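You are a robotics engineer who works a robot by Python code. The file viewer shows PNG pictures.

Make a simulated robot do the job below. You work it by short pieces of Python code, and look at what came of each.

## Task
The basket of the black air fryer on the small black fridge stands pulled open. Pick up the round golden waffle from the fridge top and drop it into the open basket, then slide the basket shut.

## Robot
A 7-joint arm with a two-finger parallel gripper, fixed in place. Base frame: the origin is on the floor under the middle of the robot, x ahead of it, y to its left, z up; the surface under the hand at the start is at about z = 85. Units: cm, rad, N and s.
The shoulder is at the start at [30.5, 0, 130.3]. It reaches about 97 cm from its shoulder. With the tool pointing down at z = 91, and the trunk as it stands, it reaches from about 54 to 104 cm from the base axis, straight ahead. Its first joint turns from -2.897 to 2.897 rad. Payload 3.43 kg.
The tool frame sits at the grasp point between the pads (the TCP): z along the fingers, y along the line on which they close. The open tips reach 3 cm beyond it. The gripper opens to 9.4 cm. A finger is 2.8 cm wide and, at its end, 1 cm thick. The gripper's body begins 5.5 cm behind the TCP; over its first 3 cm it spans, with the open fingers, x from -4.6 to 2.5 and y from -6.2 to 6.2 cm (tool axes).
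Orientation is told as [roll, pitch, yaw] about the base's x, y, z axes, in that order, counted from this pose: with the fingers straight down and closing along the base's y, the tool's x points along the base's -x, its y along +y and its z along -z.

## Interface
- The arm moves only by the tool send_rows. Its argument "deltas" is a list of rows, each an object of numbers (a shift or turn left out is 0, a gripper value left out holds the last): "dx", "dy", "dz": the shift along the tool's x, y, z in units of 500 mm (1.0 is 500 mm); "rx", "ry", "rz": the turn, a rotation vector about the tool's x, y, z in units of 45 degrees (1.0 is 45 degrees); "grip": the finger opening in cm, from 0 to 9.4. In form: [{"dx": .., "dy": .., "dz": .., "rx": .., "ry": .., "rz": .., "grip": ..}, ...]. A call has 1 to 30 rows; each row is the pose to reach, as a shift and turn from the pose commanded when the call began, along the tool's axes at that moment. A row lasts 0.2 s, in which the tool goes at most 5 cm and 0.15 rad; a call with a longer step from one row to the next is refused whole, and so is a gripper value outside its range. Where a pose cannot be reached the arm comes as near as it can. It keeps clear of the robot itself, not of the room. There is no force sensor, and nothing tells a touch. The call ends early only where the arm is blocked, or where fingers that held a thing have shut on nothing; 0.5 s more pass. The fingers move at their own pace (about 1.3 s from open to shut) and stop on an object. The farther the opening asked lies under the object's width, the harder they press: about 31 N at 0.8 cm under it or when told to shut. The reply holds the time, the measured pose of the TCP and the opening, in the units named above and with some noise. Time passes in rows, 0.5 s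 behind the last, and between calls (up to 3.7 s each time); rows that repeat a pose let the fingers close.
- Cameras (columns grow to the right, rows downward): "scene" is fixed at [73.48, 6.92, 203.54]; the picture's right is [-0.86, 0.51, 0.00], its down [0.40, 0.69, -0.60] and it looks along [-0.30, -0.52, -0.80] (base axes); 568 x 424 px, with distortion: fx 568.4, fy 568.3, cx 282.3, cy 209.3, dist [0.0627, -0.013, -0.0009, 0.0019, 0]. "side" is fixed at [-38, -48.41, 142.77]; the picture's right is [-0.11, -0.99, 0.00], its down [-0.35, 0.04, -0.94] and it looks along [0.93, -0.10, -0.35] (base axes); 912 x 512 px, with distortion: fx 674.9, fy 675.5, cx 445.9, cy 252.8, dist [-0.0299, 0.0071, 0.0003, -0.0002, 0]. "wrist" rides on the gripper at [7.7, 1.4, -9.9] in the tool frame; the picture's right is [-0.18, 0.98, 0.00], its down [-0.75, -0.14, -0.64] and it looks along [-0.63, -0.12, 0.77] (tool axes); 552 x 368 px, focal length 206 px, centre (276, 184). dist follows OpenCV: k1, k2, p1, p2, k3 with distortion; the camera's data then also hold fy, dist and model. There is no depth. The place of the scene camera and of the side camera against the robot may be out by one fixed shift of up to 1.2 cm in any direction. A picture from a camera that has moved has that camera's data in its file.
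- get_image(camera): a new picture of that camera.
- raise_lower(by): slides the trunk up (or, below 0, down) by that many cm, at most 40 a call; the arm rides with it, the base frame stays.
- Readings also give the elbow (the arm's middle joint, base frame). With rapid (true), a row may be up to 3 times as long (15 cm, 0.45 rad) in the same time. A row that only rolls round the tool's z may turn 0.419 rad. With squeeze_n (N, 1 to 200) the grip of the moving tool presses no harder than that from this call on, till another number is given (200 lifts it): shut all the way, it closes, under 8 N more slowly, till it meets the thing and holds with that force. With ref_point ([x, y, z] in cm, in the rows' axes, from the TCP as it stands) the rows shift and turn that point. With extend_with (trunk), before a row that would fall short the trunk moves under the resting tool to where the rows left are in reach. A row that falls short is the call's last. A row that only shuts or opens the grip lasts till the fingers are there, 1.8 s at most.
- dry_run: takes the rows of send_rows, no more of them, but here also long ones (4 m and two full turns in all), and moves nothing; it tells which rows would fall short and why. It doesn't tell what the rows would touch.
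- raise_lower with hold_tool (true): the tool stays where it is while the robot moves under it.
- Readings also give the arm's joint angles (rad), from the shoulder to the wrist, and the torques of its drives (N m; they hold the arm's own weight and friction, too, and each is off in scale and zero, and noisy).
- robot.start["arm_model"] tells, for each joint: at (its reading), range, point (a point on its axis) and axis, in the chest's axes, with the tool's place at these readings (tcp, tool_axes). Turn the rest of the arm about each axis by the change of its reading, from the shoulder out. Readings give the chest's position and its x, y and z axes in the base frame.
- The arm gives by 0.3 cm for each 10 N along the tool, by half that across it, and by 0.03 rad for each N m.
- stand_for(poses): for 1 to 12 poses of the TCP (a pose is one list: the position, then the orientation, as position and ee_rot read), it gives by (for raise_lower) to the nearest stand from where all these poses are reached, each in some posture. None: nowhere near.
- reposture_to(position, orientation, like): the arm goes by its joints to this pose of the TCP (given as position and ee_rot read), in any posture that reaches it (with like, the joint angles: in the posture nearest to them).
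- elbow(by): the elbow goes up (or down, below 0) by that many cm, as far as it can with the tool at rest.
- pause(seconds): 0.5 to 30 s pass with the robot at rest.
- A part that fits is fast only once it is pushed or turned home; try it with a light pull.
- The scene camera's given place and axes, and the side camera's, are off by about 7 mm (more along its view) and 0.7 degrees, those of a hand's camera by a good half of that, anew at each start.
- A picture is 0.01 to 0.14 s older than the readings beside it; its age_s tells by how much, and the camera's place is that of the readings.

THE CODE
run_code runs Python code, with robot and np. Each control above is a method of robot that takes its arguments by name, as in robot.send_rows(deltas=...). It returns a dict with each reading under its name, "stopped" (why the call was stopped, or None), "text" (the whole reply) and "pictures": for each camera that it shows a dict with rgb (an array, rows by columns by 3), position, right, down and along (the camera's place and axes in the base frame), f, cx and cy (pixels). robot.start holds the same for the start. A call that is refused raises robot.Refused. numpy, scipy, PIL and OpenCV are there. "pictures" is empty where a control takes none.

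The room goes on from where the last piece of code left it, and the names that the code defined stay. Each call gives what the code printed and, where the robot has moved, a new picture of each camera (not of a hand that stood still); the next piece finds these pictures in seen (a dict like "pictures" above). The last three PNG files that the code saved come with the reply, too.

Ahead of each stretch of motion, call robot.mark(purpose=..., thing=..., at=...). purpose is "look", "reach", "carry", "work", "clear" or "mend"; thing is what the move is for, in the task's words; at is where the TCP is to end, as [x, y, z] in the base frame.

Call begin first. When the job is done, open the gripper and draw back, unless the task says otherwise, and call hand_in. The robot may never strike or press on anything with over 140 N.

Request:
begin()

```text
The code runs in /workdir/runs/start0.
time_s: 0.0
position: [60.92, -33.69, 126.12]
ee_rot: [0.0, 0.001, 0.0]
grip_width: 9.4
joint angles: [-0.07, 1.677, 1.211, 1.986, -1.822, -1.852, -1.972]
joint torques: [1.85, 19.57, -12.23, -1.45, -0.03, -0.01, 0.15]
elbow: [70.59, -0.87, 135.78]
trunk travel left (down, up): [-41.8, 7.2]
chest position: [30.7, 0.02, 130.14]
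chest axes: [[1.0, 0.0, -0.0016], [0.0, 1.0, 0.0002], [0.0016, -0.0002, 1.0]]
at 0 s; pictures: scene, wrist, side
```

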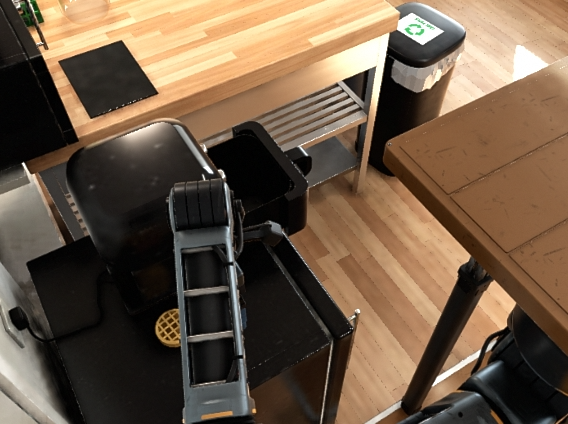

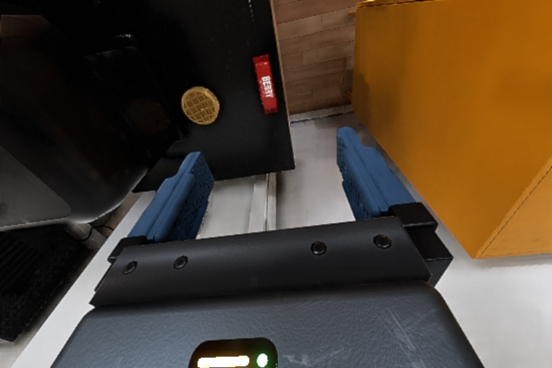

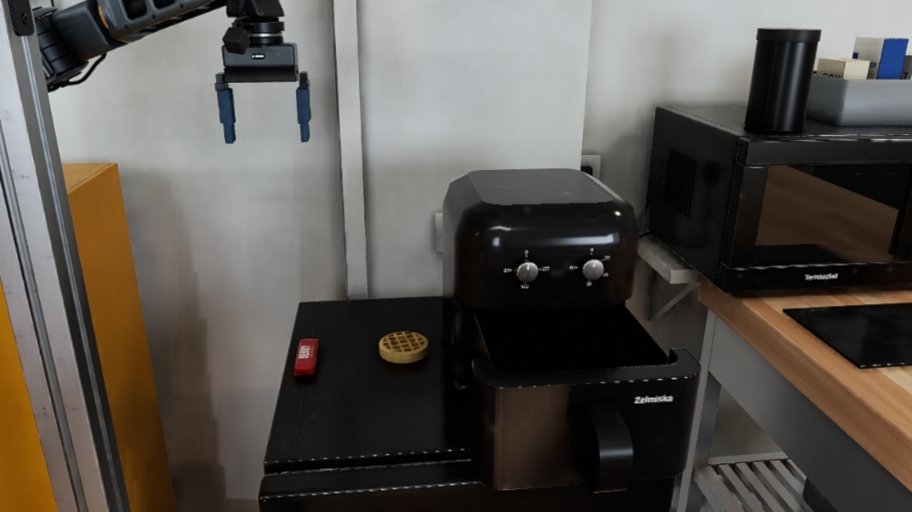

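```python
from PIL import Image
import cv2
S=robot.start
print(S.keys())
for k,v in S['pictures'].items():
    print(k,{a:b for a,b in v.items() if a!='rgb'})
print(S['arm_model'])
def crop(p,box,s,name):
    im=Image.fromarray(p['rgb']).crop(box); im=im.resize((im.width*s,im.height*s),Image.BICUBIC)
    a=np.asarray(im).astype(float)/255
    Image.fromarray((a**0.55*255).astype(np.uint8)).save(name)
P=S['pictures']
crop(P['side'],(250,150,730,512),3,'a.png')
crop(P['scene'],(0,90,380,424),3,'b.png')
crop(P['wrist'],(0,0,368,268),3,'c.png')
```

```text
dict_keys(['stopped', 'text', 'time_s', 'position', 'ee_rot', 'grip_width', 'joint angles', 'joint torques', 'elbow', 'trunk travel left (down, up)', 'chest position', 'chest axes', 'pictures', 'arm_model'])
scene {'position': array([ 73.48,   6.92, 203.54]), 'right': array([-0.8626,  0.5059,  0.    ]), 'down': array([ 0.4037,  0.6883, -0.6027]), 'along': array([-0.3049, -0.5199, -0.7979]), 'f': 568.4, 'cx': 282.3, 'cy': 209.3, 'fy': 568.3, 'dist': array([ 0.0627, -0.013 , -0.0009,  0.0019,  0.    ]), 'model': 'radial', 'age_s': 0.036}
wrist {'position': array([ 53.3 , -32.23, 135.97]), 'right': array([ 0.184 ,  0.9829, -0.0018]), 'down': array([ 0.7536, -0.1399,  0.6423]), 'along': array([ 0.6311, -0.1196, -0.7665]), 'f': 205.7, 'cx': 276.0, 'cy': 184.0, 'age_s': 0.039}
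side {'position': array([-38.  , -48.41, 142.77]), 'right': array([-0.1088, -0.9941,  0.    ]), 'down': array([-0.3516,  0.0385, -0.9354]), 'along': array([ 0.9298, -0.1017, -0.3537]), 'f': 674.9, 'cx': 445.9, 'cy': 252.8, 'fy': 675.5, 'dist': array([-0.0299,  0.0071,  0.0003, -0.0002,  0.    ]), 'model': 'radial', 'age_s': 0.032}
{'at': [-0.06981, 1.67813, 1.21056, 1.98601, -1.8223, -1.85179, -1.97135], 'range': [[-2.86234, 2.86234], [-1.46608, 2.16421], [-2.56563, 2.56563], [0.03491, 2.56563], [-2.86234, 2.86234], [-2.00713, 2.00713], [-3.00197, 3.00197]], 'point': [[-0.22, 0.03, 10.13], [-0.21, 0.03, 0.13], [11.78, 0.86, 1.45], [39.84, -0.83, 5.88], [39.14, -12.17, 9.99], [30.02, -33.66, 16.71], [30.04, -33.66, 9.71]], 'axis': [[0.0016, -0.0002, -1.0], [0.0697, -0.9976, 0.0003], [0.9917, 0.0694, 0.1087], [0.126, -0.3448, -0.9302], [-0.3753, -0.8846, 0.277], [-0.9208, 0.3901, -0.0018], [0.0018, -0.0004, -1.0]], 'slides': [False, False, False, False, False, False, False], 'tcp': [30.06, -33.67, -3.79], 'tool_axes': [[-1.0, 0.0001, -0.0018], [0.0001, 1.0, -0.0004], [0.0018, -0.0004, -1.0]]}
at 0 s; pictures: a.png, b.png, c.png
```

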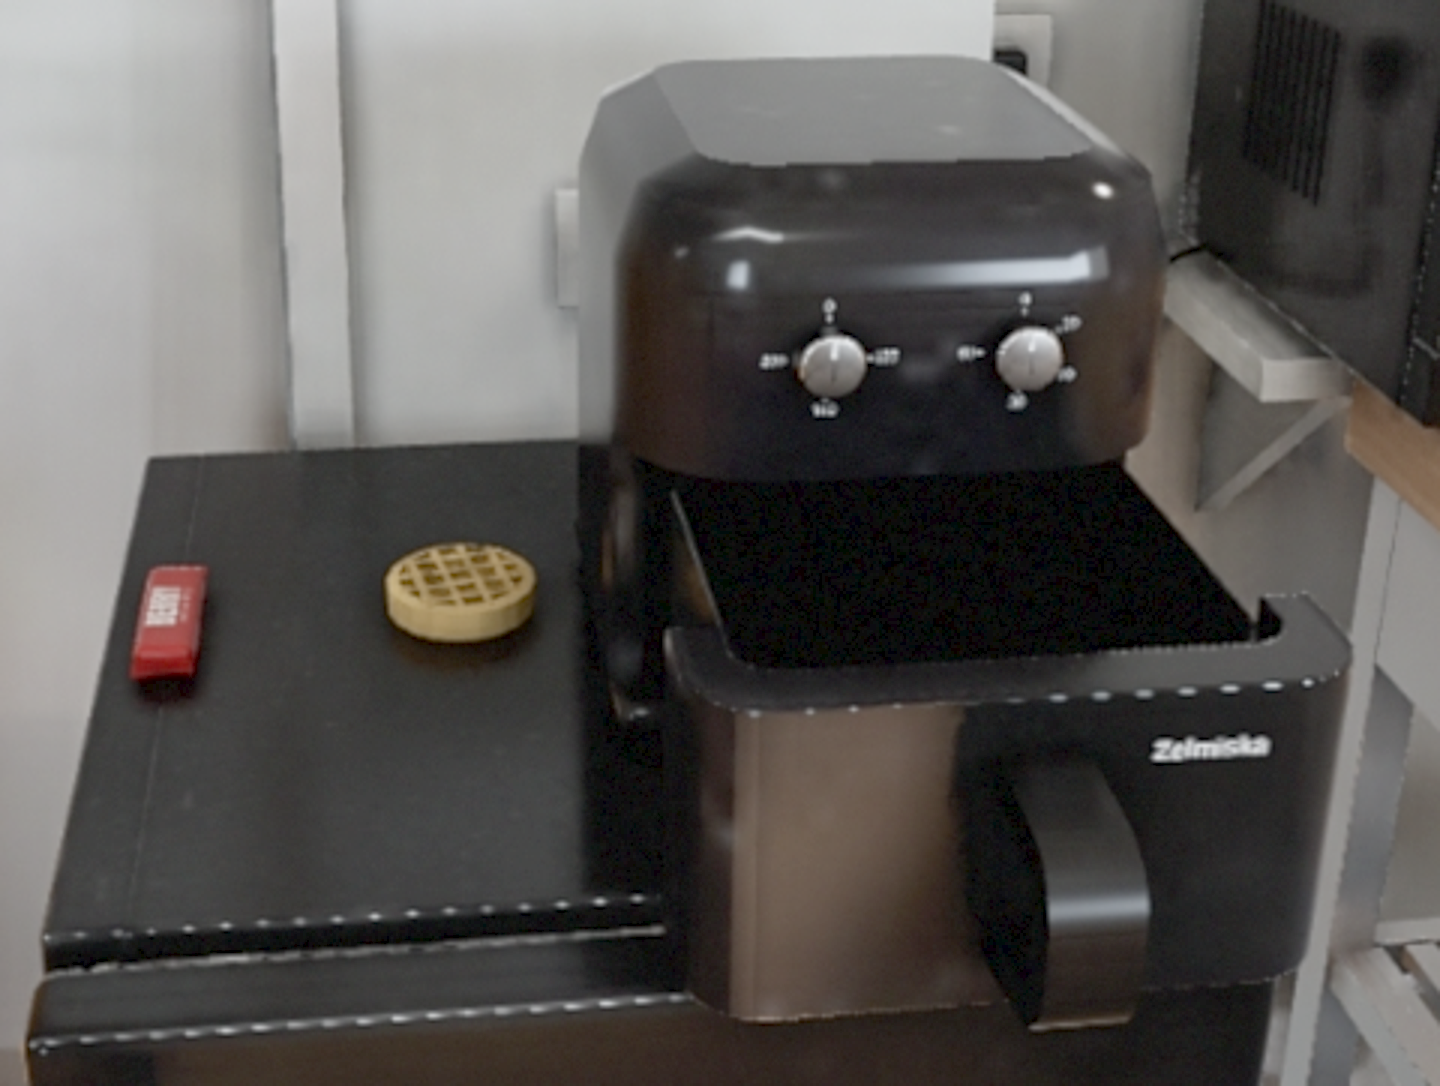

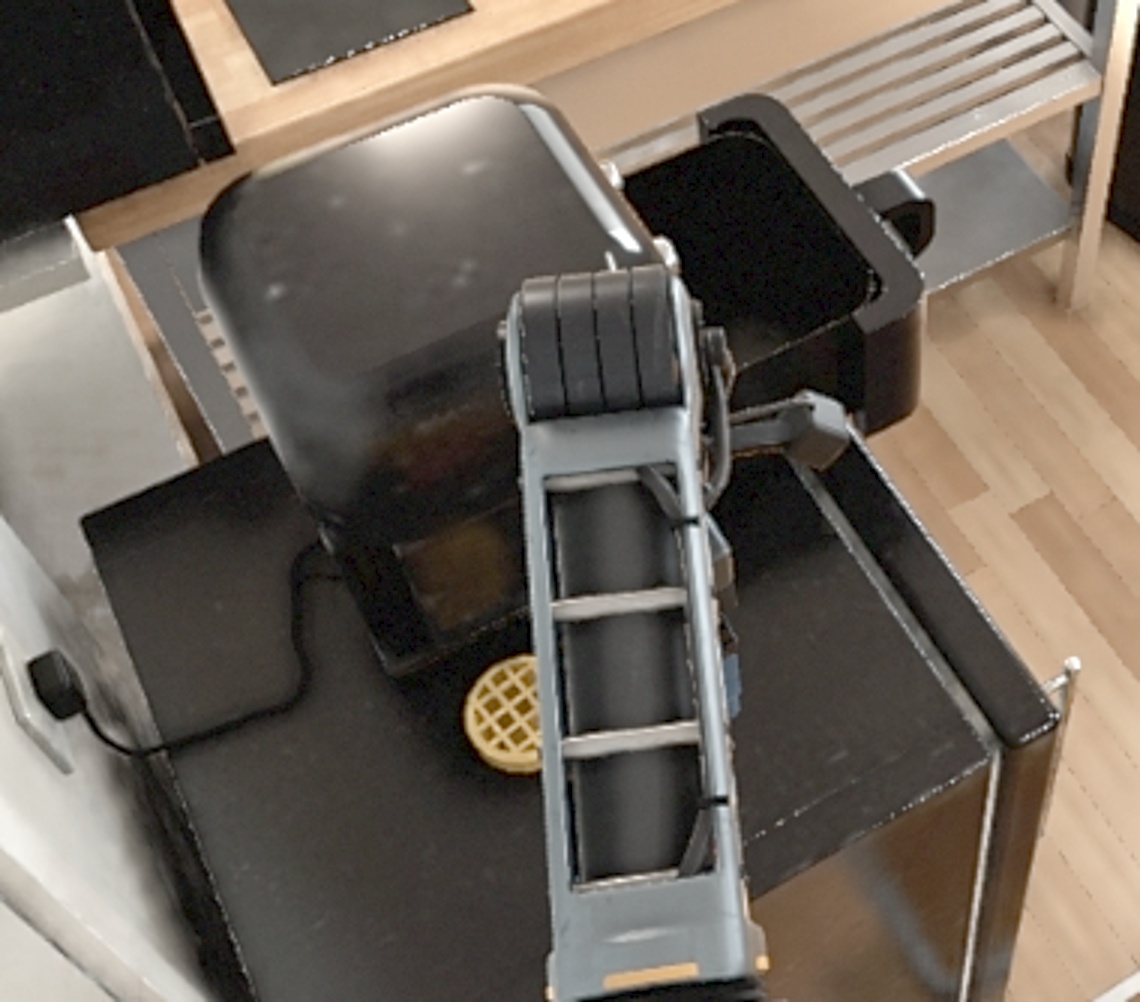

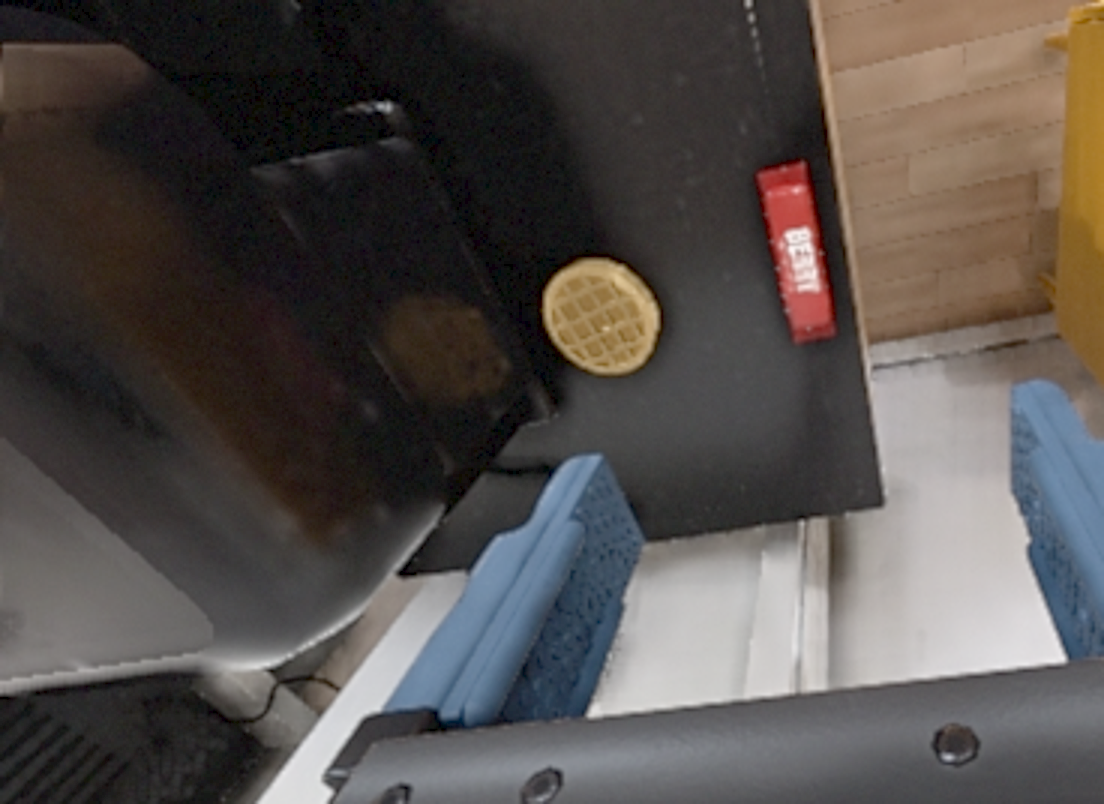

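```python
np.set_printoptions(precision=2,suppress=True)
def ray(p,uv):
    K=np.array([[p['f'],0,p['cx']],[0,p.get('fy',p['f']),p['cy']],[0,0,1]])
    d=np.array(p.get('dist',np.zeros(5)),float)
    x,y=cv2.undistortPoints(np.array([[uv]],float),K,d)[0,0]
    v=x*p['right']+y*p['down']+p['along']
    return np.array(p['position'],float),v/np.linalg.norm(v)
def onz(p,uv,z):
    o,v=ray(p,uv); return o+v*(z-o[2])/v[2]
def tri(*obs):
    A=np.zeros((3,3));b=np.zeros(3);R=[ray(p,uv) for p,uv in obs]
    for o,v in R:
        M=np.eye(3)-np.outer(v,v);A+=M;b+=M@o
    X=np.linalg.solve(A,b)
    return X,np.array([np.linalg.norm(np.cross(X-o,v)) for o,v in R])
def proj(p,X):
    X=np.atleast_2d(np.array(X,float))-p['position']
    C=np.stack([X@p['right'],X@p['down'],X@p['along']],1)
    K=np.array([[p['f'],0,p['cx']],[0,p.get('fy',p['f']),p['cy']],[0,0,1]])
    return cv2.projectPoints(C,np.zeros(3),np.zeros(3),K,np.array(p.get('dist',np.zeros(5)),float))[0][:,0]
A=lambda x,y:(P['side'],(250+(x+.5)/3-.5,150+(y+.5)/3-.5))
B=lambda x,y:(P['scene'],((x+.5)/3-.5,90+(y+.5)/3-.5))
C=lambda x,y:(P['wrist'],((x+.5)/3-.5,(y+.5)/3-.5))
print('waffle top',tri(A(461,577),B(522,707),C(598,321)),tri(A(461,577),C(598,321)),tri(A(461,577),B(522,707)))
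print('fridge back left',tri(A(148,459),C(884,505)))
print('fridge front left',tri(A(45,938),B(995,752)))
print('fridge back right',tri(B(82,521),C(398,575)))
print('bar',tri(A(170,612),C(797,255)))
print('basket L ear',tri(A(668,632),B(855,318)))
print('basket R ear',tri(A(1305,595),B(700,113)))
print('knob L',tri(A(832,366),B(668,255)))
print('knob R',tri(A(1030,358),B(612,176)))
print('handle top root R',tri(A(1092,760),B(856,186)))
print('finger tips', proj(P['side'],[[60.92,-33.69+5.2,123.12],[60.92,-33.69-5.2,123.12]]))
crop(P['side'],(190,0,340,160),6,'a.png')
crop(P['side'],(370,315,440,375),14,'b.png')
crop(P['scene'],(190,105,330,250),7,'c.png')
```

```text
waffle top (array([ 66.33, -52.89,  87.29]), array([0.66, 0.36, 0.52])) (array([ 66.72, -52.85,  86.91]), array([0.52, 0.52])) (array([ 66.03, -52.76,  87.24]), array([0.45, 0.45]))
fridge back left (array([ 90.16, -32.85,  84.54]), array([0.73, 0.73]))
fridge front left (array([ 37.37, -32.86,  85.67]), array([0.29, 0.29]))
fridge back right (array([ 89.62, -87.6 ,  85.04]), array([0.2, 0.2]))
bar (array([ 65.03, -36.4 ,  86.39]), array([0.59, 0.59]))
basket L ear (array([ 32.59, -60.35, 102.72]), array([1.25, 1.25]))
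basket R ear (array([ 32.63, -86.57, 102.37]), array([0.59, 0.59]))
knob L (array([ 43.9 , -68.78, 108.87]), array([0.63, 0.63]))
knob R (array([ 44.03, -77.92, 108.82]), array([0.63, 0.63]))
handle top root R (array([ 24.6 , -74.68, 100.38]), array([0.48, 0.48]))
finger tips [[233.77 144.24]
 [306.82 142.48]]
at 0 s; pictures: a.png, b.png, c.png
```

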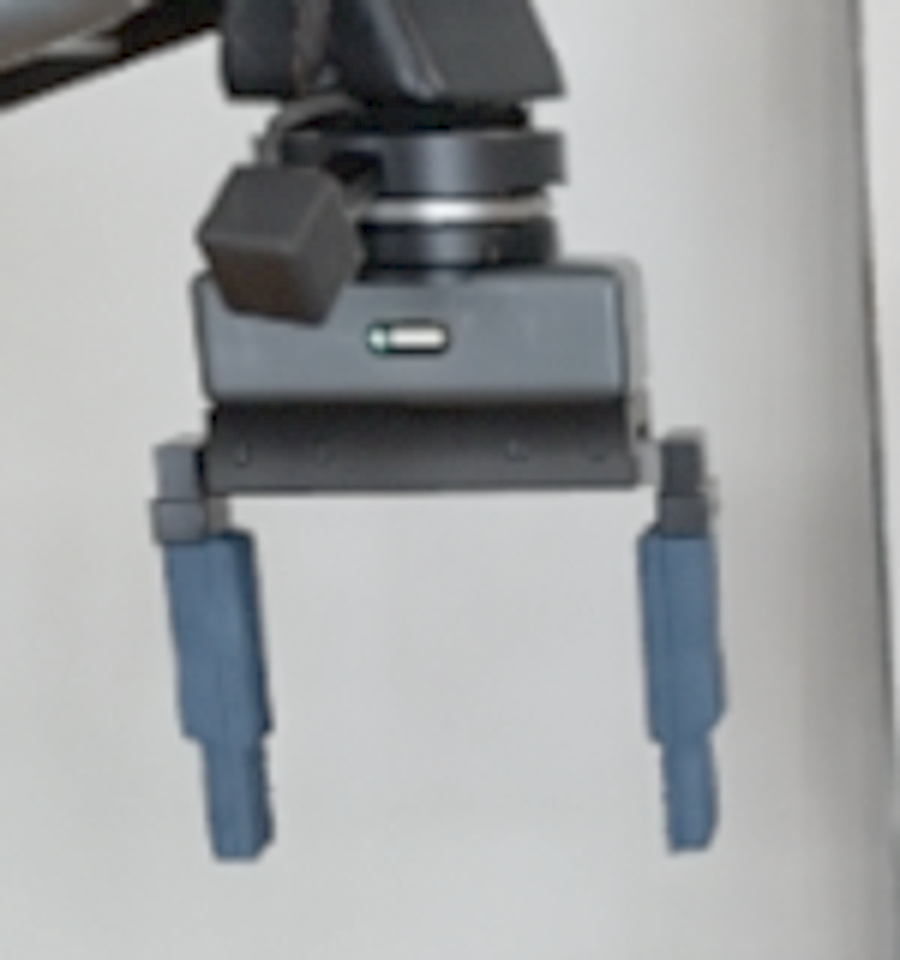

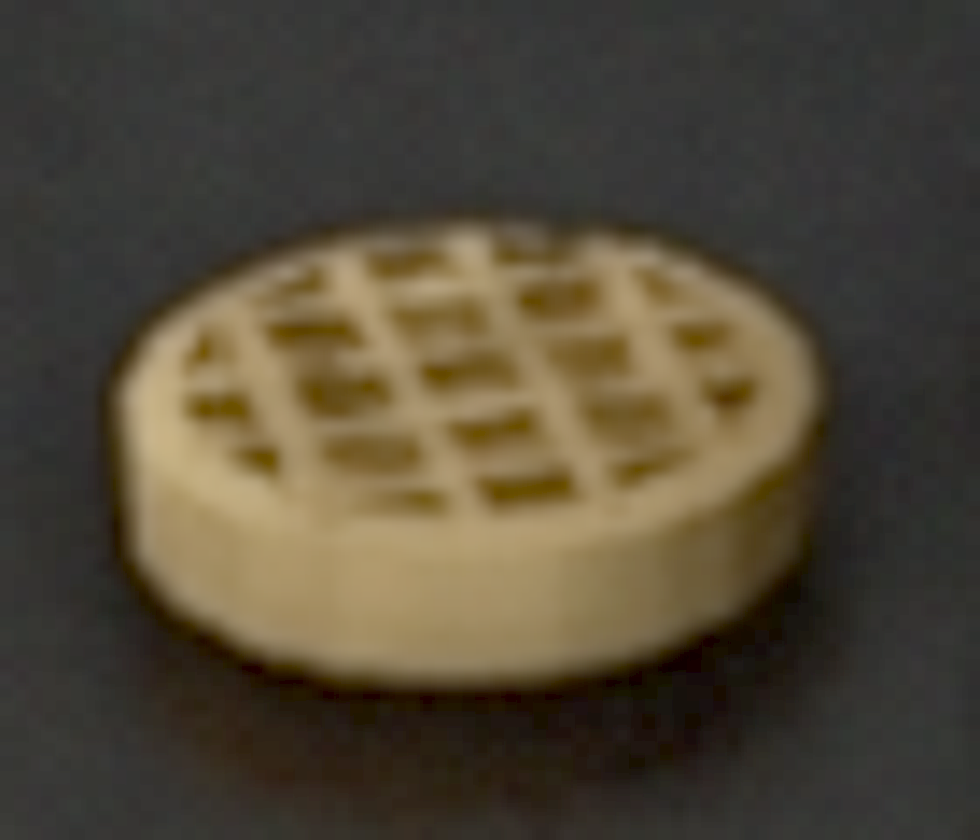

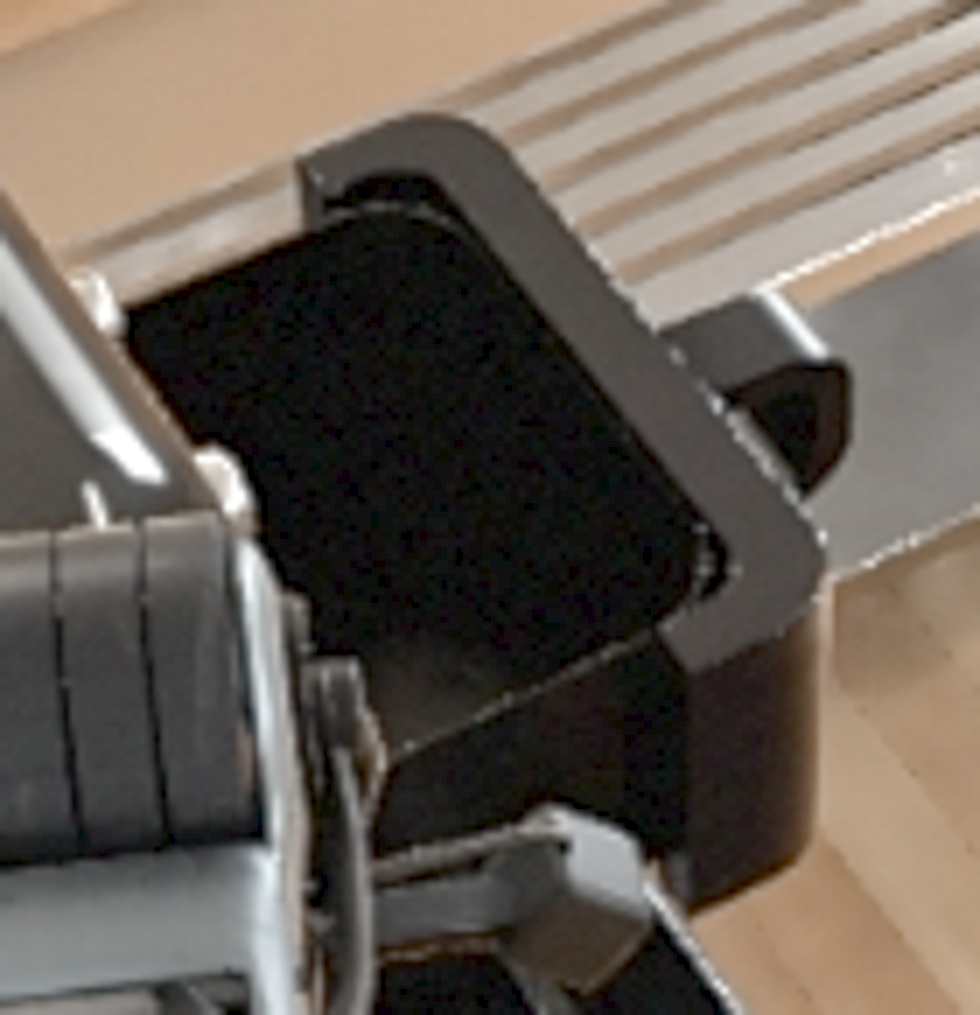

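```python
from scipy.spatial.transform import Rotation as Rot, Slerp
def onx(p,uv,x):
    o,v=ray(p,uv); return o+v*(x-o[0])/v[0]
def ony(p,uv,y):
    o,v=ray(p,uv); return o+v*(y-o[1])/v[1]
print('fryer left sil',onx(*A(580,300),70),onx(*A(580,300),66))
print('fryer bottom rear',onz(*B(388,672),86),onz(*C(548,415),86),onz(*C(410,142),86),onz(*B(520,612),86))
print('fryer top', tri(A(705,155),C(0,440)), tri(A(657,68),C(212,640)))
D=lambda x,y:(P['scene'],(190+(x+.5)/7-.5,105+(y+.5)/7-.5))
print('ear L out',tri(A(666,631),D(688,672)))
print('ear L in',tri(A(718,627),D(655,630)))
print('ear R out',tri(A(1305,595),D(298,160)))
print('ear R in',tri(A(1260,597),D(326,197)))
print('handle root L',tri(A(1003,768),D(722,398)))
print('handle root R',tri(A(1092,762),D(665,328)))
print('handle front L',tri(A(1047,925),D(848,368)))
print('handle bottom L',tri(A(1030,1028),D(845,440)))
R0=np.diag([-1.,1,-1])
def Rm(rpy): return Rot.from_euler('xyz',rpy).as_matrix()@R0
def rpy(R): return Rot.from_matrix(R@R0.T).as_euler('xyz')
def rot(ax,deg): return Rot.from_euler(ax,deg,degrees=True).as_matrix()
Rg=rot('x',-12)@rot('z',-90)@R0
print(Rg, rpy(Rg))
cmd=[np.array(S['position'],float),Rm(S['ee_rot'])]
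def rows_for(poses,grips=None,base=None):
    p0,Rb=base or cmd
    out=[]
    for i,(p,R) in enumerate(poses):
        d=Rb.T@(np.array(p)-p0)/50; r=Rot.from_matrix(Rb.T@R).as_rotvec()/(np.pi/4)
        row=dict(dx=d[0],dy=d[1],dz=d[2],rx=r[0],ry=r[1],rz=r[2])
        row={k:float(v) for k,v in row.items()}
        if grips is not None and grips[i] is not None: row['grip']=float(grips[i])
        out.append(row)
    return out
Rp=rot('y',-25)@rot('x',-20)@rot('z',-90)@R0
poses=[([66.3,-50.5,97],Rg),([66.3,-52.4,88.5],Rg),([60,-50,105],Rg),([36,-55,110],Rg),([36,-73,110],Rg),([36,-73,97],Rg),([36,-73,110],Rg),([13,-72,108],Rp),([13,-72,98],Rp),([37,-72,98],Rp)]
print(robot.dry_run(deltas=rows_for(poses))['text'])
print(robot.stand_for(poses=[list(map(float,p))+list(map(float,rpy(R))) for p,R in poses])['text'])
```

```text
fryer left sil [ 70.   -59.72 102.28] [ 66.   -59.3  103.78]
fryer bottom rear [ 73.55 -61.67  86.  ] [ 74.12 -61.68  86.  ] [ 53.48 -61.29  86.  ] [ 62.94 -61.32  86.  ]
fryer top (array([ 58.98, -65.25, 114.58]), array([0.7, 0.7])) (array([ 69.02, -64.05, 116.37]), array([0.42, 0.42]))
ear L out (array([ 32.53, -59.75, 102.41]), array([0.61, 0.61]))
ear L in (array([ 32.58, -61.82, 102.41]), array([0.57, 0.57]))
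ear R out (array([ 32.8 , -86.69, 102.29]), array([0.62, 0.62]))
ear R in (array([ 32.77, -84.65, 102.29]), array([0.55, 0.55]))
handle root L (array([ 24.53, -71.16, 100.27]), array([0.4, 0.4]))
handle root R (array([ 24.63, -74.76, 100.32]), array([0.56, 0.56]))
handle front L (array([ 18.8 , -71.51,  97.8 ]), array([0.79, 0.79]))
handle bottom L (array([ 18.62, -71.4 ,  93.64]), array([1.04, 1.04]))
[[-0.    1.    0.  ]
 [ 0.98  0.   -0.21]
 [-0.21 -0.   -0.98]] [ 0.   -0.21 -1.57]
every row is in reach
by: -10.0
at 0 s; pictures: scene, wrist, side
```

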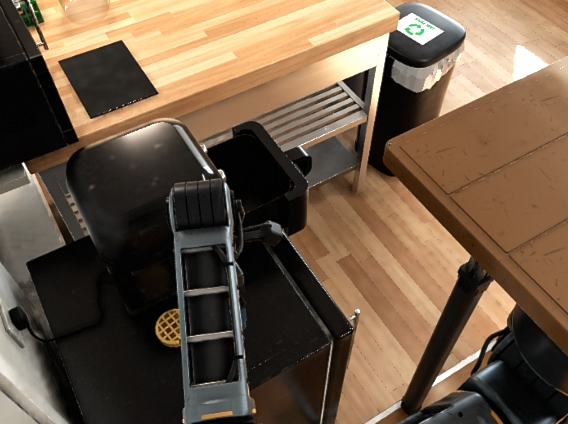

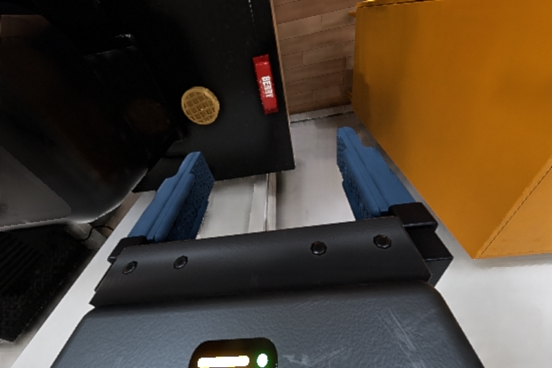

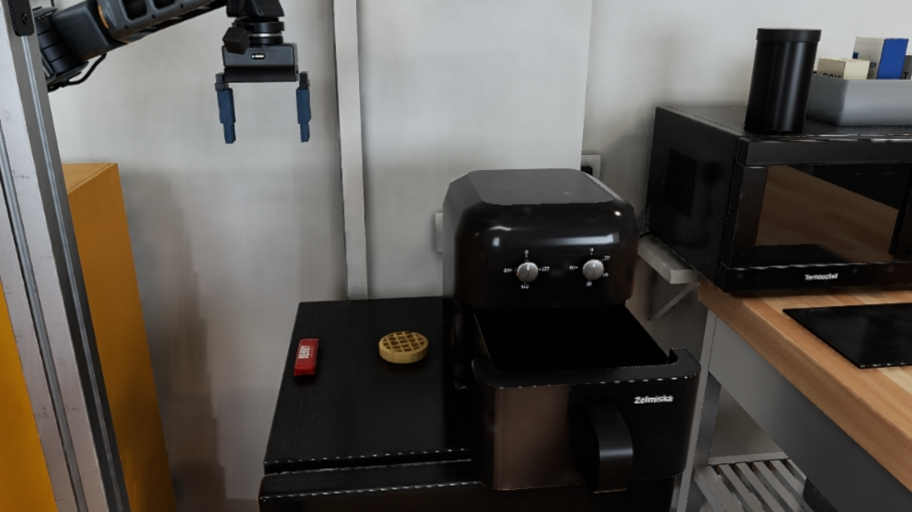

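```python
print('cab back top',tri((P['side'],(116,163)),(P['wrist'],(476,257))))
print('cab back floor',onz(P['wrist'],(353,110),0),'front floor',onz(P['wrist'],(357,3),3))
for p,R in poses:
    print(p,robot.stand_for(poses=[list(map(float,p))+list(map(float,rpy(R)))])['text'])
M=S['arm_model']
def fk(q):
    R=np.eye(3);t=np.zeros(3);pts=[];axs=[]
    for i in range(7):
        a=np.array(M['axis'][i]);a=a/np.linalg.norm(a);p=np.array(M['point'][i])
        pts.append(R@p+t);axs.append(R@a)
        Ri=Rot.from_rotvec(a*(q[i]-M['at'][i])).as_matrix()
        t=t+R@(p-Ri@p);R=R@Ri
    return R@np.array(M['tcp'])+t,R@np.array(M['tool_axes']).T,np.array(pts),np.array(axs)
for p,R in poses:
    w=np.array(p)-20.5*R[:,2]; print(p,w,np.linalg.norm(w-[30.5,0,130.3]))
pp=np.array(M['point']);print(np.linalg.norm(pp[3]-pp[1]),np.linalg.norm(pp[5]-pp[3]))
```

```text
cab back top (array([102.14,   3.52, 111.59]), array([0.15, 0.15]))
cab back floor [111.72   8.45   0.  ] front floor [57.34  6.75  3.  ]
[66.3, -50.5, 97] by: 0.0
[66.3, -52.4, 88.5] by: -10.0
[60, -50, 105] by: 0.0
[36, -55, 110] by: 0.0
[36, -73, 110] by: 0.0
[36, -73, 97] by: -10.0
[36, -73, 110] by: 0.0
[13, -72, 108] by: 0.0
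[13, -72, 98] by: -10.0
[37, -72, 98] by: -10.0
[66.3, -50.5, 97] [ 66.3  -46.24 117.05] 59.95901871178317
[66.3, -52.4, 88.5] [ 66.3  -48.14 108.55] 63.811152358420316
[60, -50, 105] [ 60.   -45.74 125.05] 54.67850151185946
[36, -55, 110] [ 36.   -50.74 130.05] 51.03564332028358
[36, -73, 110] [ 36.   -68.74 130.05] 68.95794414925447
[36, -73, 97] [ 36.   -68.74 117.05] 70.21855445749779
[36, -73, 110] [ 36.   -68.74 130.05] 68.95794414925447
[13, -72, 108] [  4.86 -64.99 125.46] 70.0315924859056
[13, -72, 98] [  4.86 -64.99 115.46] 71.42301549822649
[37, -72, 98] [ 28.86 -64.99 115.46] 66.68185646099148
40.4697986157579 35.93786582422501
at 0 s; pictures: scene, wrist, side
```

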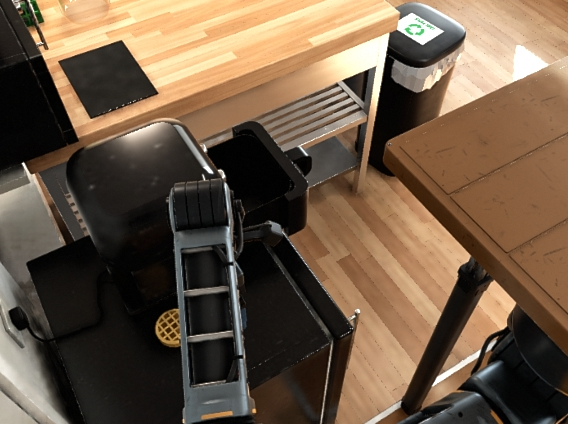

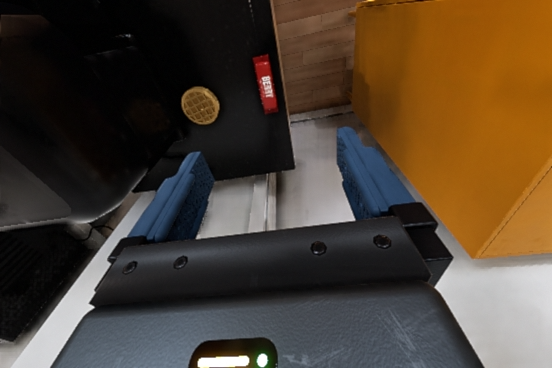

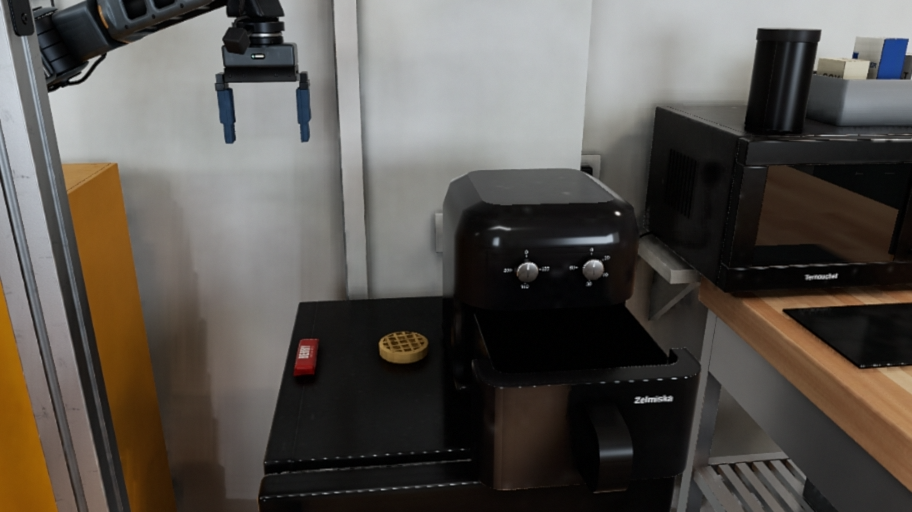

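```python
def ease(n):
    t=np.arange(1,n+1)/n; return t*t*(3-2*t)
def line(p1,R1,n):
    p0,Ra=cmd; s=ease(n)
    sl=Slerp([0,1],Rot.from_matrix([Ra,R1]))
    return [(p0+(np.array(p1)-p0)*u,sl(min(u,1)).as_matrix()) for u in s]
log=[]
def go(poses,grips=None,check=True,**kw):
    rows=rows_for(poses,grips)
    if check:
        t=robot.dry_run(deltas=rows)['text']
        if 'every row is in reach' not in t:
            print('DRY:',t); return None
    r=robot.send_rows(deltas=rows,**kw)
    cmd[0]=np.array(poses[-1][0],float);cmd[1]=poses[-1][1]
    log.append(r);print(r['text']);print('stopped',r['stopped'],'cmd',cmd[0],np.round(rpy(cmd[1]),3).tolist())
    return r
tgt=[66.3,-50.9,94.5]
robot.mark(purpose='reach',thing='round golden waffle',at=tgt)
r=go(line(tgt,Rg,18))
```

```text
time_s: 4.9
position: [66.31, -50.88, 94.68]
ee_rot: [0.0, -0.208, -1.57]
grip_width: 9.4
joint angles: [0.19, 1.339, 1.695, 1.518, -1.309, -1.232, -0.173]
joint torques: [1.82, 23.63, -13.48, 2.41, -0.1, 0.16, 0.17]
elbow: [68.32, -11.16, 120.43]
joints allow a turn about the tool's z of: [3.142, -4.538]
trunk travel left (down, up): [-41.8, 7.2]
chest position: [30.69, -0.1, 130.0]
chest axes: [[1.0, 0.0, -0.0016], [0.0, 1.0, 0.0005], [0.0016, -0.0005, 1.0]]
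stopped None cmd [ 66.3 -50.9  94.5] [0.0, -0.209, -1.571]
at 5 s; pictures: scene, wrist, side
```

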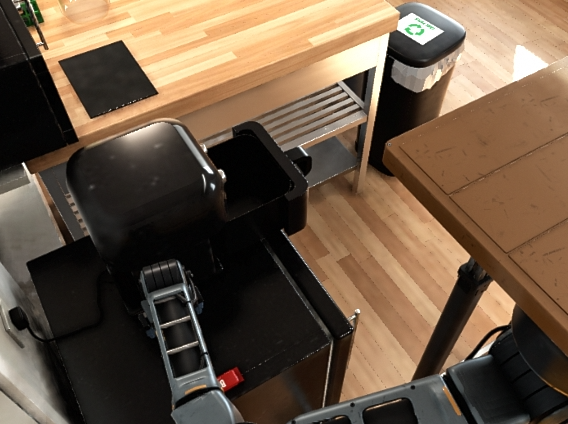

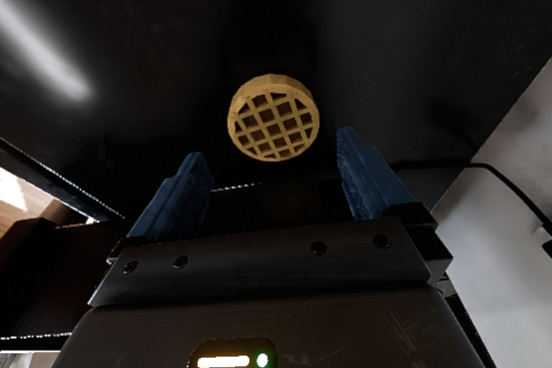

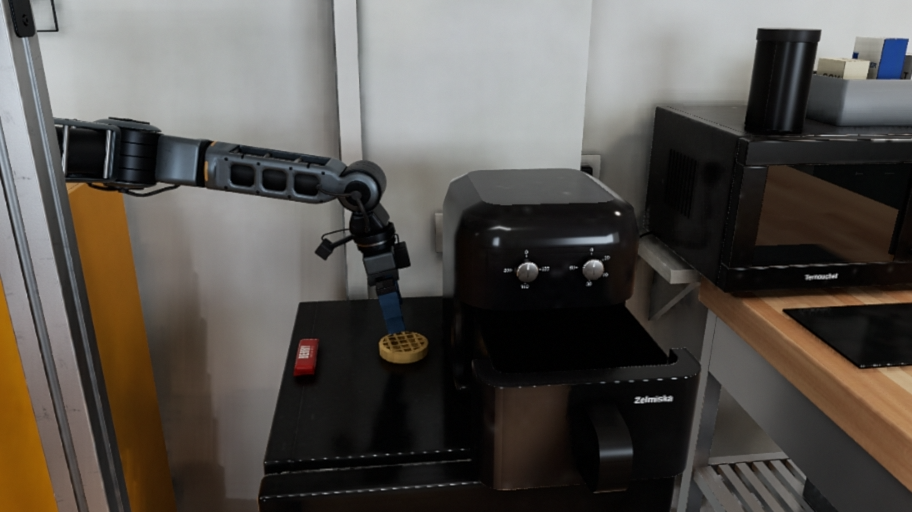

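```python
P1=dict(seen)
print({a:b for a,b in P1['wrist'].items() if a!='rgb'})
crop(P1['wrist'],(160,60,400,230),6,'a.png')
crop(P1['side'],(340,240,460,380),8,'b.png')
crop(P['wrist'],(160,60,400,230),6,'c.png')
```

```text
{'position': array([ 67.75, -41.2 , 102.84]), 'right': array([ 0.98, -0.18,  0.04]), 'down': array([-0.14, -0.6 ,  0.78]), 'along': array([-0.12, -0.78, -0.62]), 'f': 205.7, 'cx': 276.0, 'cy': 184.0, 'age_s': 0.025}
at 5 s; pictures: a.png, b.png, c.png
```

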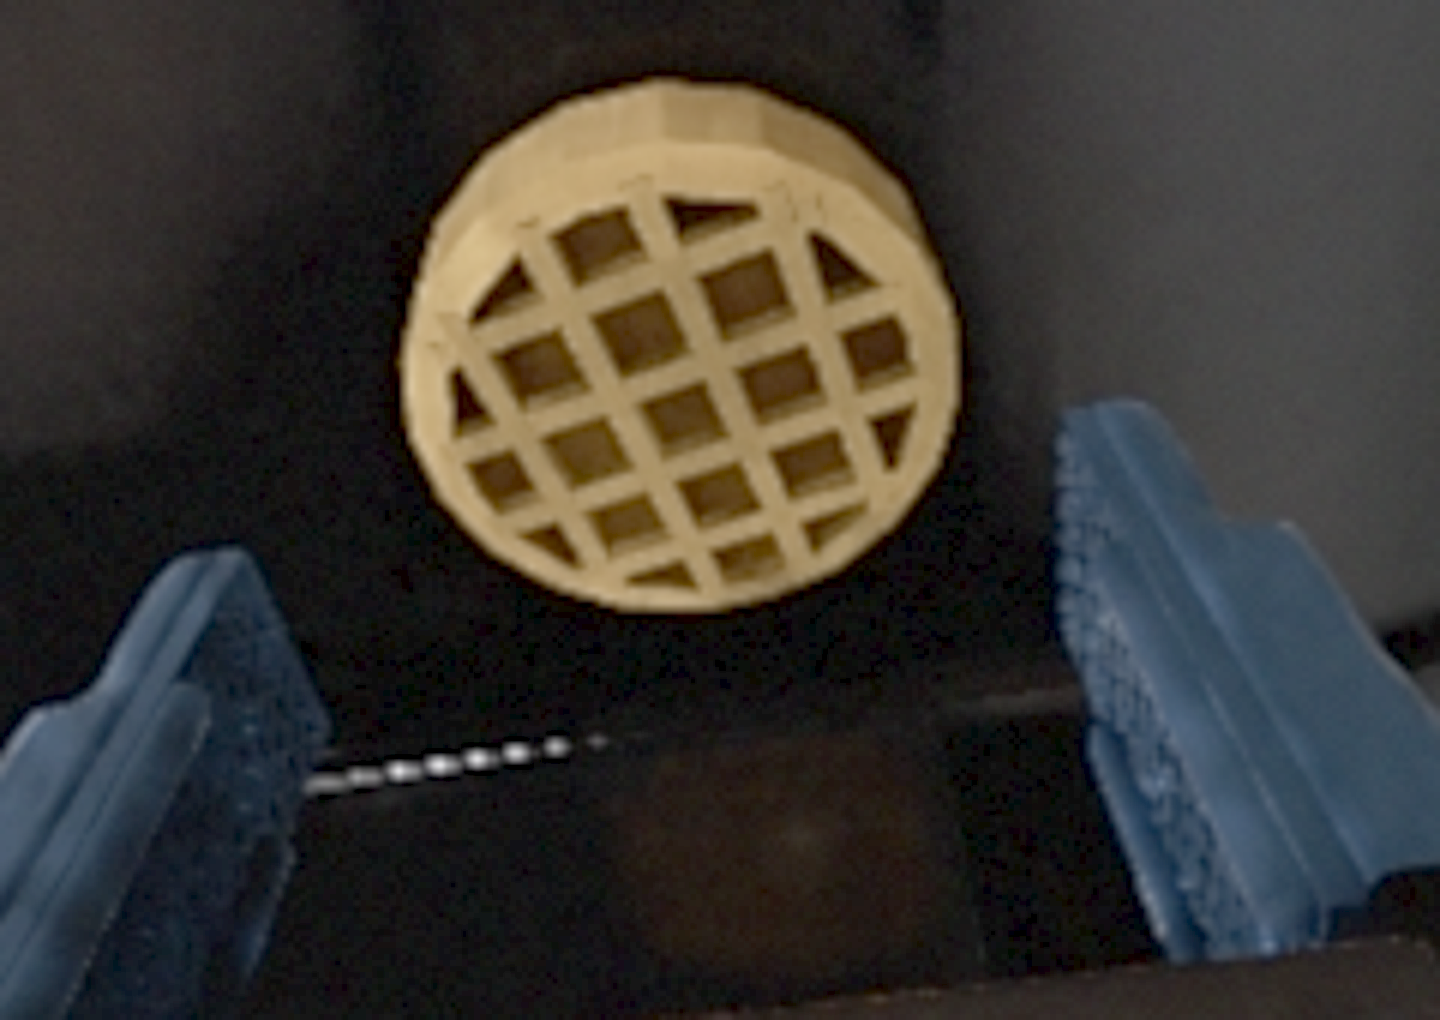

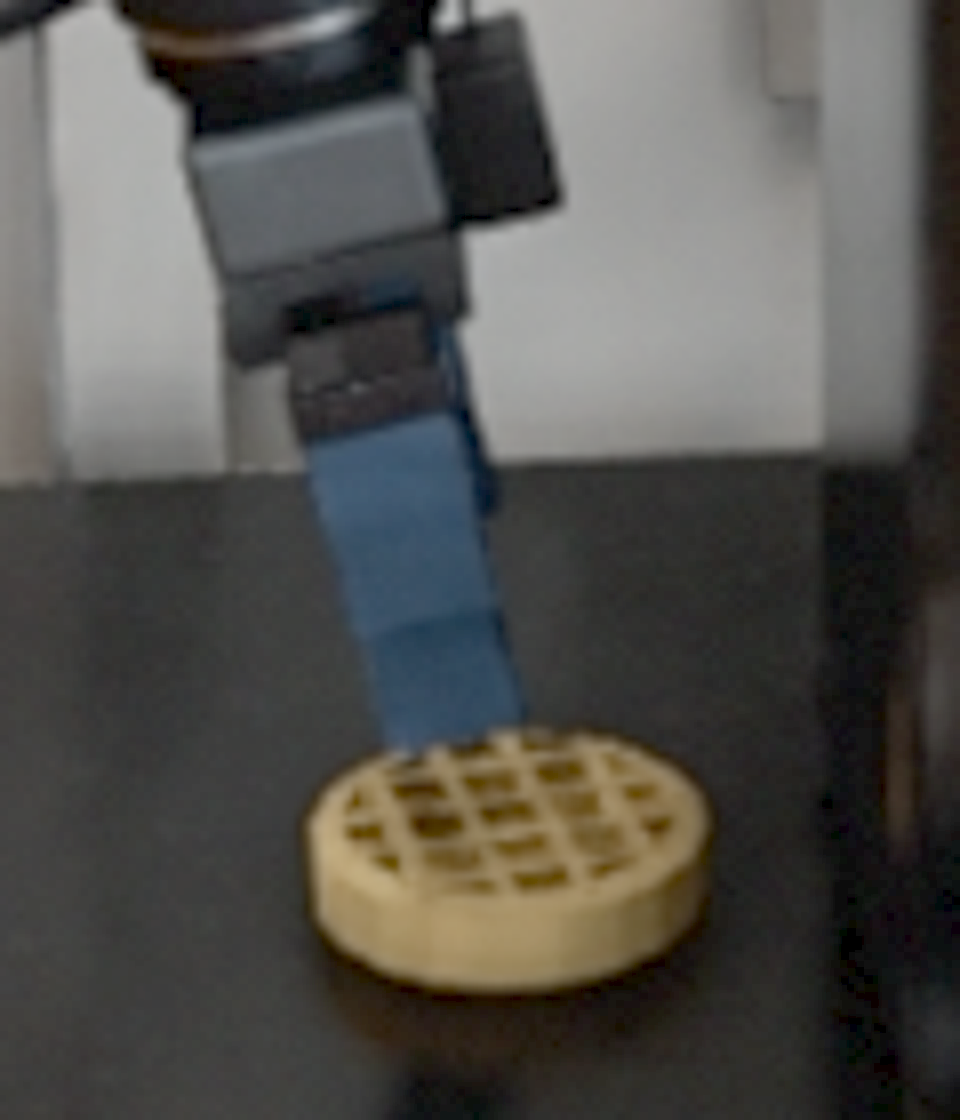

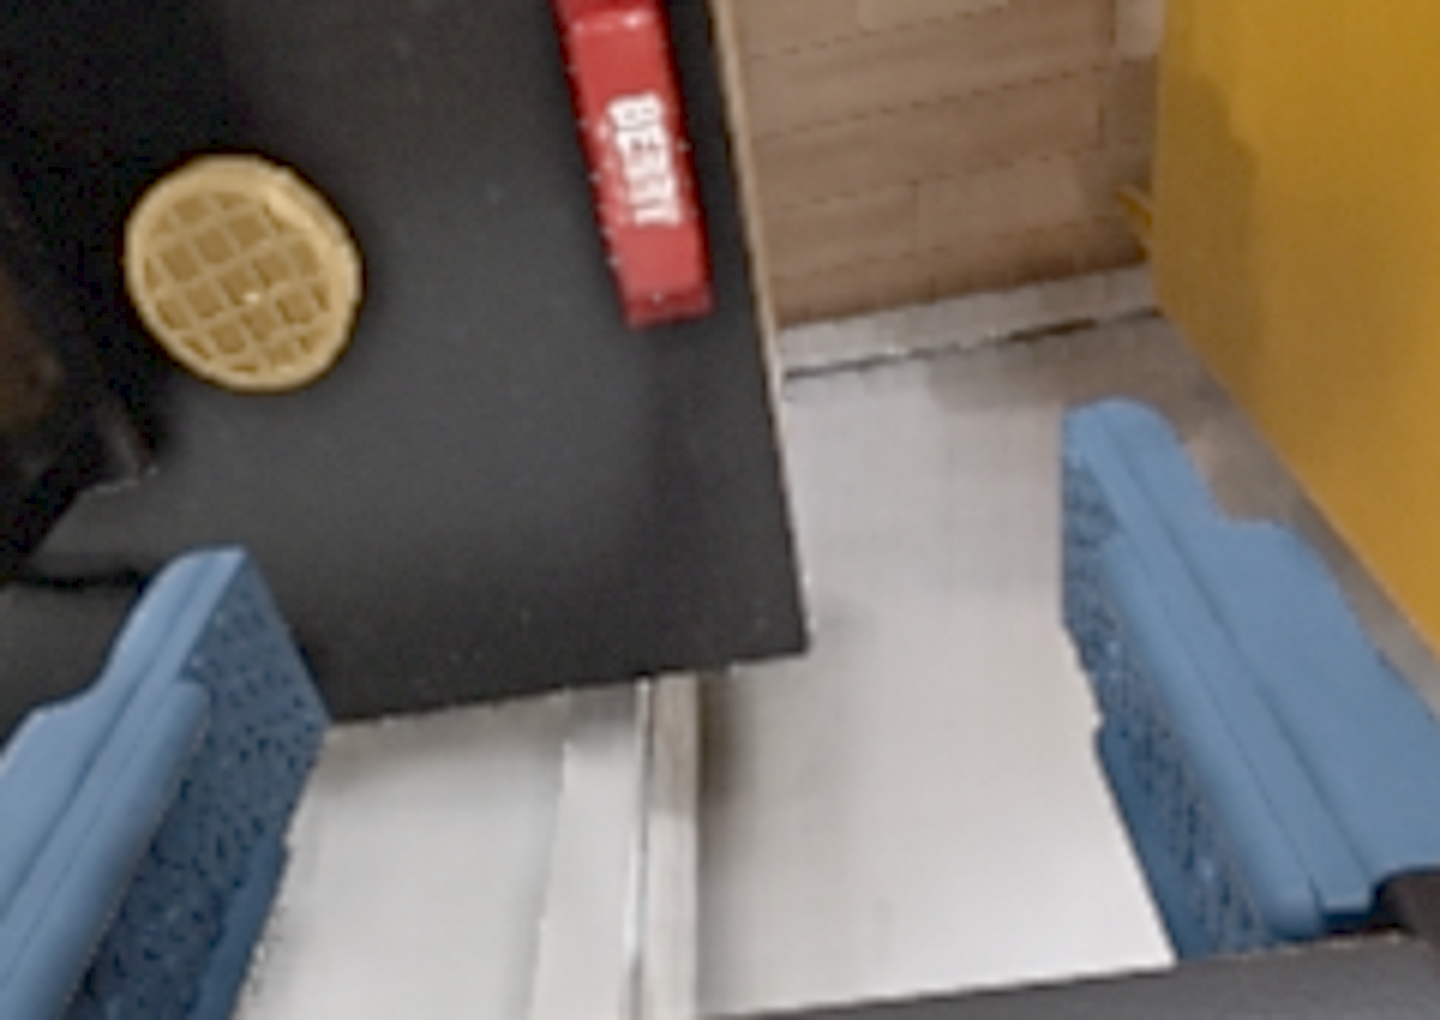

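```python
from scipy.optimize import least_squares
E=lambda x,y:(160+(x+.5)/6-.5,60+(y+.5)/6-.5)
w1=P1['wrist']
print('centre',tri((w1,E(683,416)),(P['wrist'],E(236,280))),tri((w1,E(683,416)),A(461,577)),tri((w1,E(683,416)),B(522,707)))
rim=[(402,365),(408,410),(436,490),(500,557),(590,602),(680,614),(770,603),(850,564),(912,503),(951,425),(960,340),(935,255),(865,188),(770,148),(665,142),(560,163)]
def circ(pts):
    pts=np.array(pts)[:,:2]
    s=least_squares(lambda c:np.linalg.norm(pts-c[:2],axis=1)-c[2],[*pts.mean(0),4]);return s.x,np.std(s.fun)
for z in (86.5,87,87.5):
    print(z,circ([onz(w1,E(*q),z) for q in rim]))
# finger corners in tool frame
pt=np.array(r['position']);Rt=Rm(r['ee_rot'])
print('cam in tool',Rt.T@(w1['position']-pt), Rm(S['ee_rot']).T@(P['wrist']['position']-S['position']))
wt=dict(w1);wt['position']=np.array([7.68,1.45,-9.85])
for k in('right','down','along'):wt[k]=Rt.T@w1[k]
for nm,q in dict(Lnear=(243,549),Lfar=(332,722),Rnear=(1062,408),Rfar=(1062,618)).items():
    print(nm,onz(wt,E(*q),3.0),onz(wt,E(*q),2.7),onz(wt,E(*q),3.3))
# side: near finger outer face
for loc in ([0,-5.7,3],[1.4,-5.7,3],[-1.4,-5.7,3],[0,-6.2,0]):
    u=proj(P1['side'],pt+Rt@np.array(loc))[0];print(loc,(u-[340,240]+.5)*8)
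```

```text
centre (array([ 66.25, -52.61,  87.92]), array([0.39, 0.39])) (array([ 65.93, -52.52,  87.18]), array([0.2, 0.2])) (array([ 65.85, -54.33,  85.09]), array([0.12, 0.12]))
86.5 (array([ 65.92, -53.29,   4.42]), np.float64(0.052405147314104415))
87 (array([ 65.97, -52.92,   4.29]), np.float64(0.05080156263497076))
87.5 (array([ 66.03, -52.55,   4.15]), np.float64(0.049197977955834436))
cam in tool [ 7.79  1.45 -9.98] [ 7.63  1.46 -9.84]
Lnear [ 1.12 -5.36  3.  ] [ 1.27 -5.2   2.7 ] [ 0.96 -5.52  3.3 ]
Lfar [-1.6 -5.3  3. ] [-1.39 -5.14  2.7 ] [-1.82 -5.46  3.3 ]
Rnear [1.15 4.28 3.  ] [1.3  4.22 2.7 ] [1.   4.35 3.3 ]
Rfar [-1.68  4.29  3.  ] [-1.46  4.22  2.7 ] [-1.9   4.36  3.3 ]
[0, -5.7, 3] [475.88 741.48]
[1.4, -5.7, 3] [408.99 757.55]
[-1.4, -5.7, 3] [542.75 725.42]
[0, -6.2, 0] [442.52 623.94]
at 5 s; pictures: none, as the robot has not moved
```

```python
off=np.array([0.06,0.47,0.3])
def wc(p,R):
    q=dict(p);q['position']=p['position']+R@off;return q
w1c=wc(w1,Rt);w0c=wc(P['wrist'],Rm(S['ee_rot']))
sd=dict(P['side']);sd['cx']-=2.8;sd['cy']-=1.2
print(tri((w1c,E(683,416)),(w0c,E(236,280))))
print(tri((w1c,E(683,416)),(sd,(403.2,342.0))))
print('top',onx(sd,(403.2,342.0),66.45),'front bottom',onx(sd,(403,315+682/14-.5),66.45-4.3),'front top',onx(sd,(403,315+545/14-.5),66.45-4.3),'back top',onx(sd,(403,315+226/14-.5),66.45+4.3))
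print('width',onx(sd,(370+119/14-.5,343),66.45),onx(sd,(370+819/14-.5,342),66.45))
for z in (86.6,86.9,87.2):
    print(z,circ([onz(w1c,E(*q),z) for q in rim]))
print('near bottom',ony(w1c,E(665,79),onz(w1c,E(665,142),86.9)[1]))
```

```text
(array([ 66.52, -52.6 ,  87.2 ]), array([0.08, 0.08]))
(array([ 66.39, -52.89,  86.58]), array([0.07, 0.07]))
top [ 66.45 -52.84  86.51] front bottom [ 62.15 -52.54  84.79] front top [ 62.15 -52.58  86.67] back top [ 70.75 -53.04  86.49]
width [ 66.45 -48.47  86.57] [ 66.45 -57.18  86.26]
86.6 (array([ 66.43, -52.99,   4.31]), np.float64(0.05110328039958346))
86.9 (array([ 66.47, -52.77,   4.23]), np.float64(0.050141129592102866))
87.2 (array([ 66.5 , -52.55,   4.15]), np.float64(0.04917897878462349))
near bottom [ 67.04 -48.6   85.15]
at 5 s; pictures: none, as the robot has not moved
```

```python
tgt=[66.44,-52.37,88.35]
robot.mark(purpose='reach',thing='round golden waffle',at=tgt)
r=go(line(tgt,Rg,7))
w=robot.get_image(camera='wrist')['pictures']['wrist'];s=robot.get_image(camera='side')['pictures']['side']
crop(w,(160,70,400,240),5,'a.png');crop(s,(340,260,460,380),8,'b.png')
```

```text
time_s: 6.8
position: [66.26, -52.44, 88.61]
ee_rot: [-0.002, -0.208, -1.57]
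grip_width: 9.4
joint angles: [0.251, 1.258, 1.731, 1.382, -1.264, -1.154, -0.124]
joint torques: [1.75, 23.74, -12.58, 2.56, 0.05, 0.32, 0.16]
elbow: [66.54, -13.18, 116.79]
joints allow a turn about the tool's z of: [3.142, -3.316]
trunk travel left (down, up): [-41.8, 7.2]
chest position: [30.68, -0.11, 129.99]
chest axes: [[1.0, 0.0, -0.0016], [0.0, 1.0, 0.0005], [0.0016, -0.0005, 1.0]]
stopped None cmd [ 66.44 -52.37  88.35] [0.0, -0.209, -1.571]
at 7 s; pictures: scene, wrist, side, a.png, b.png
```

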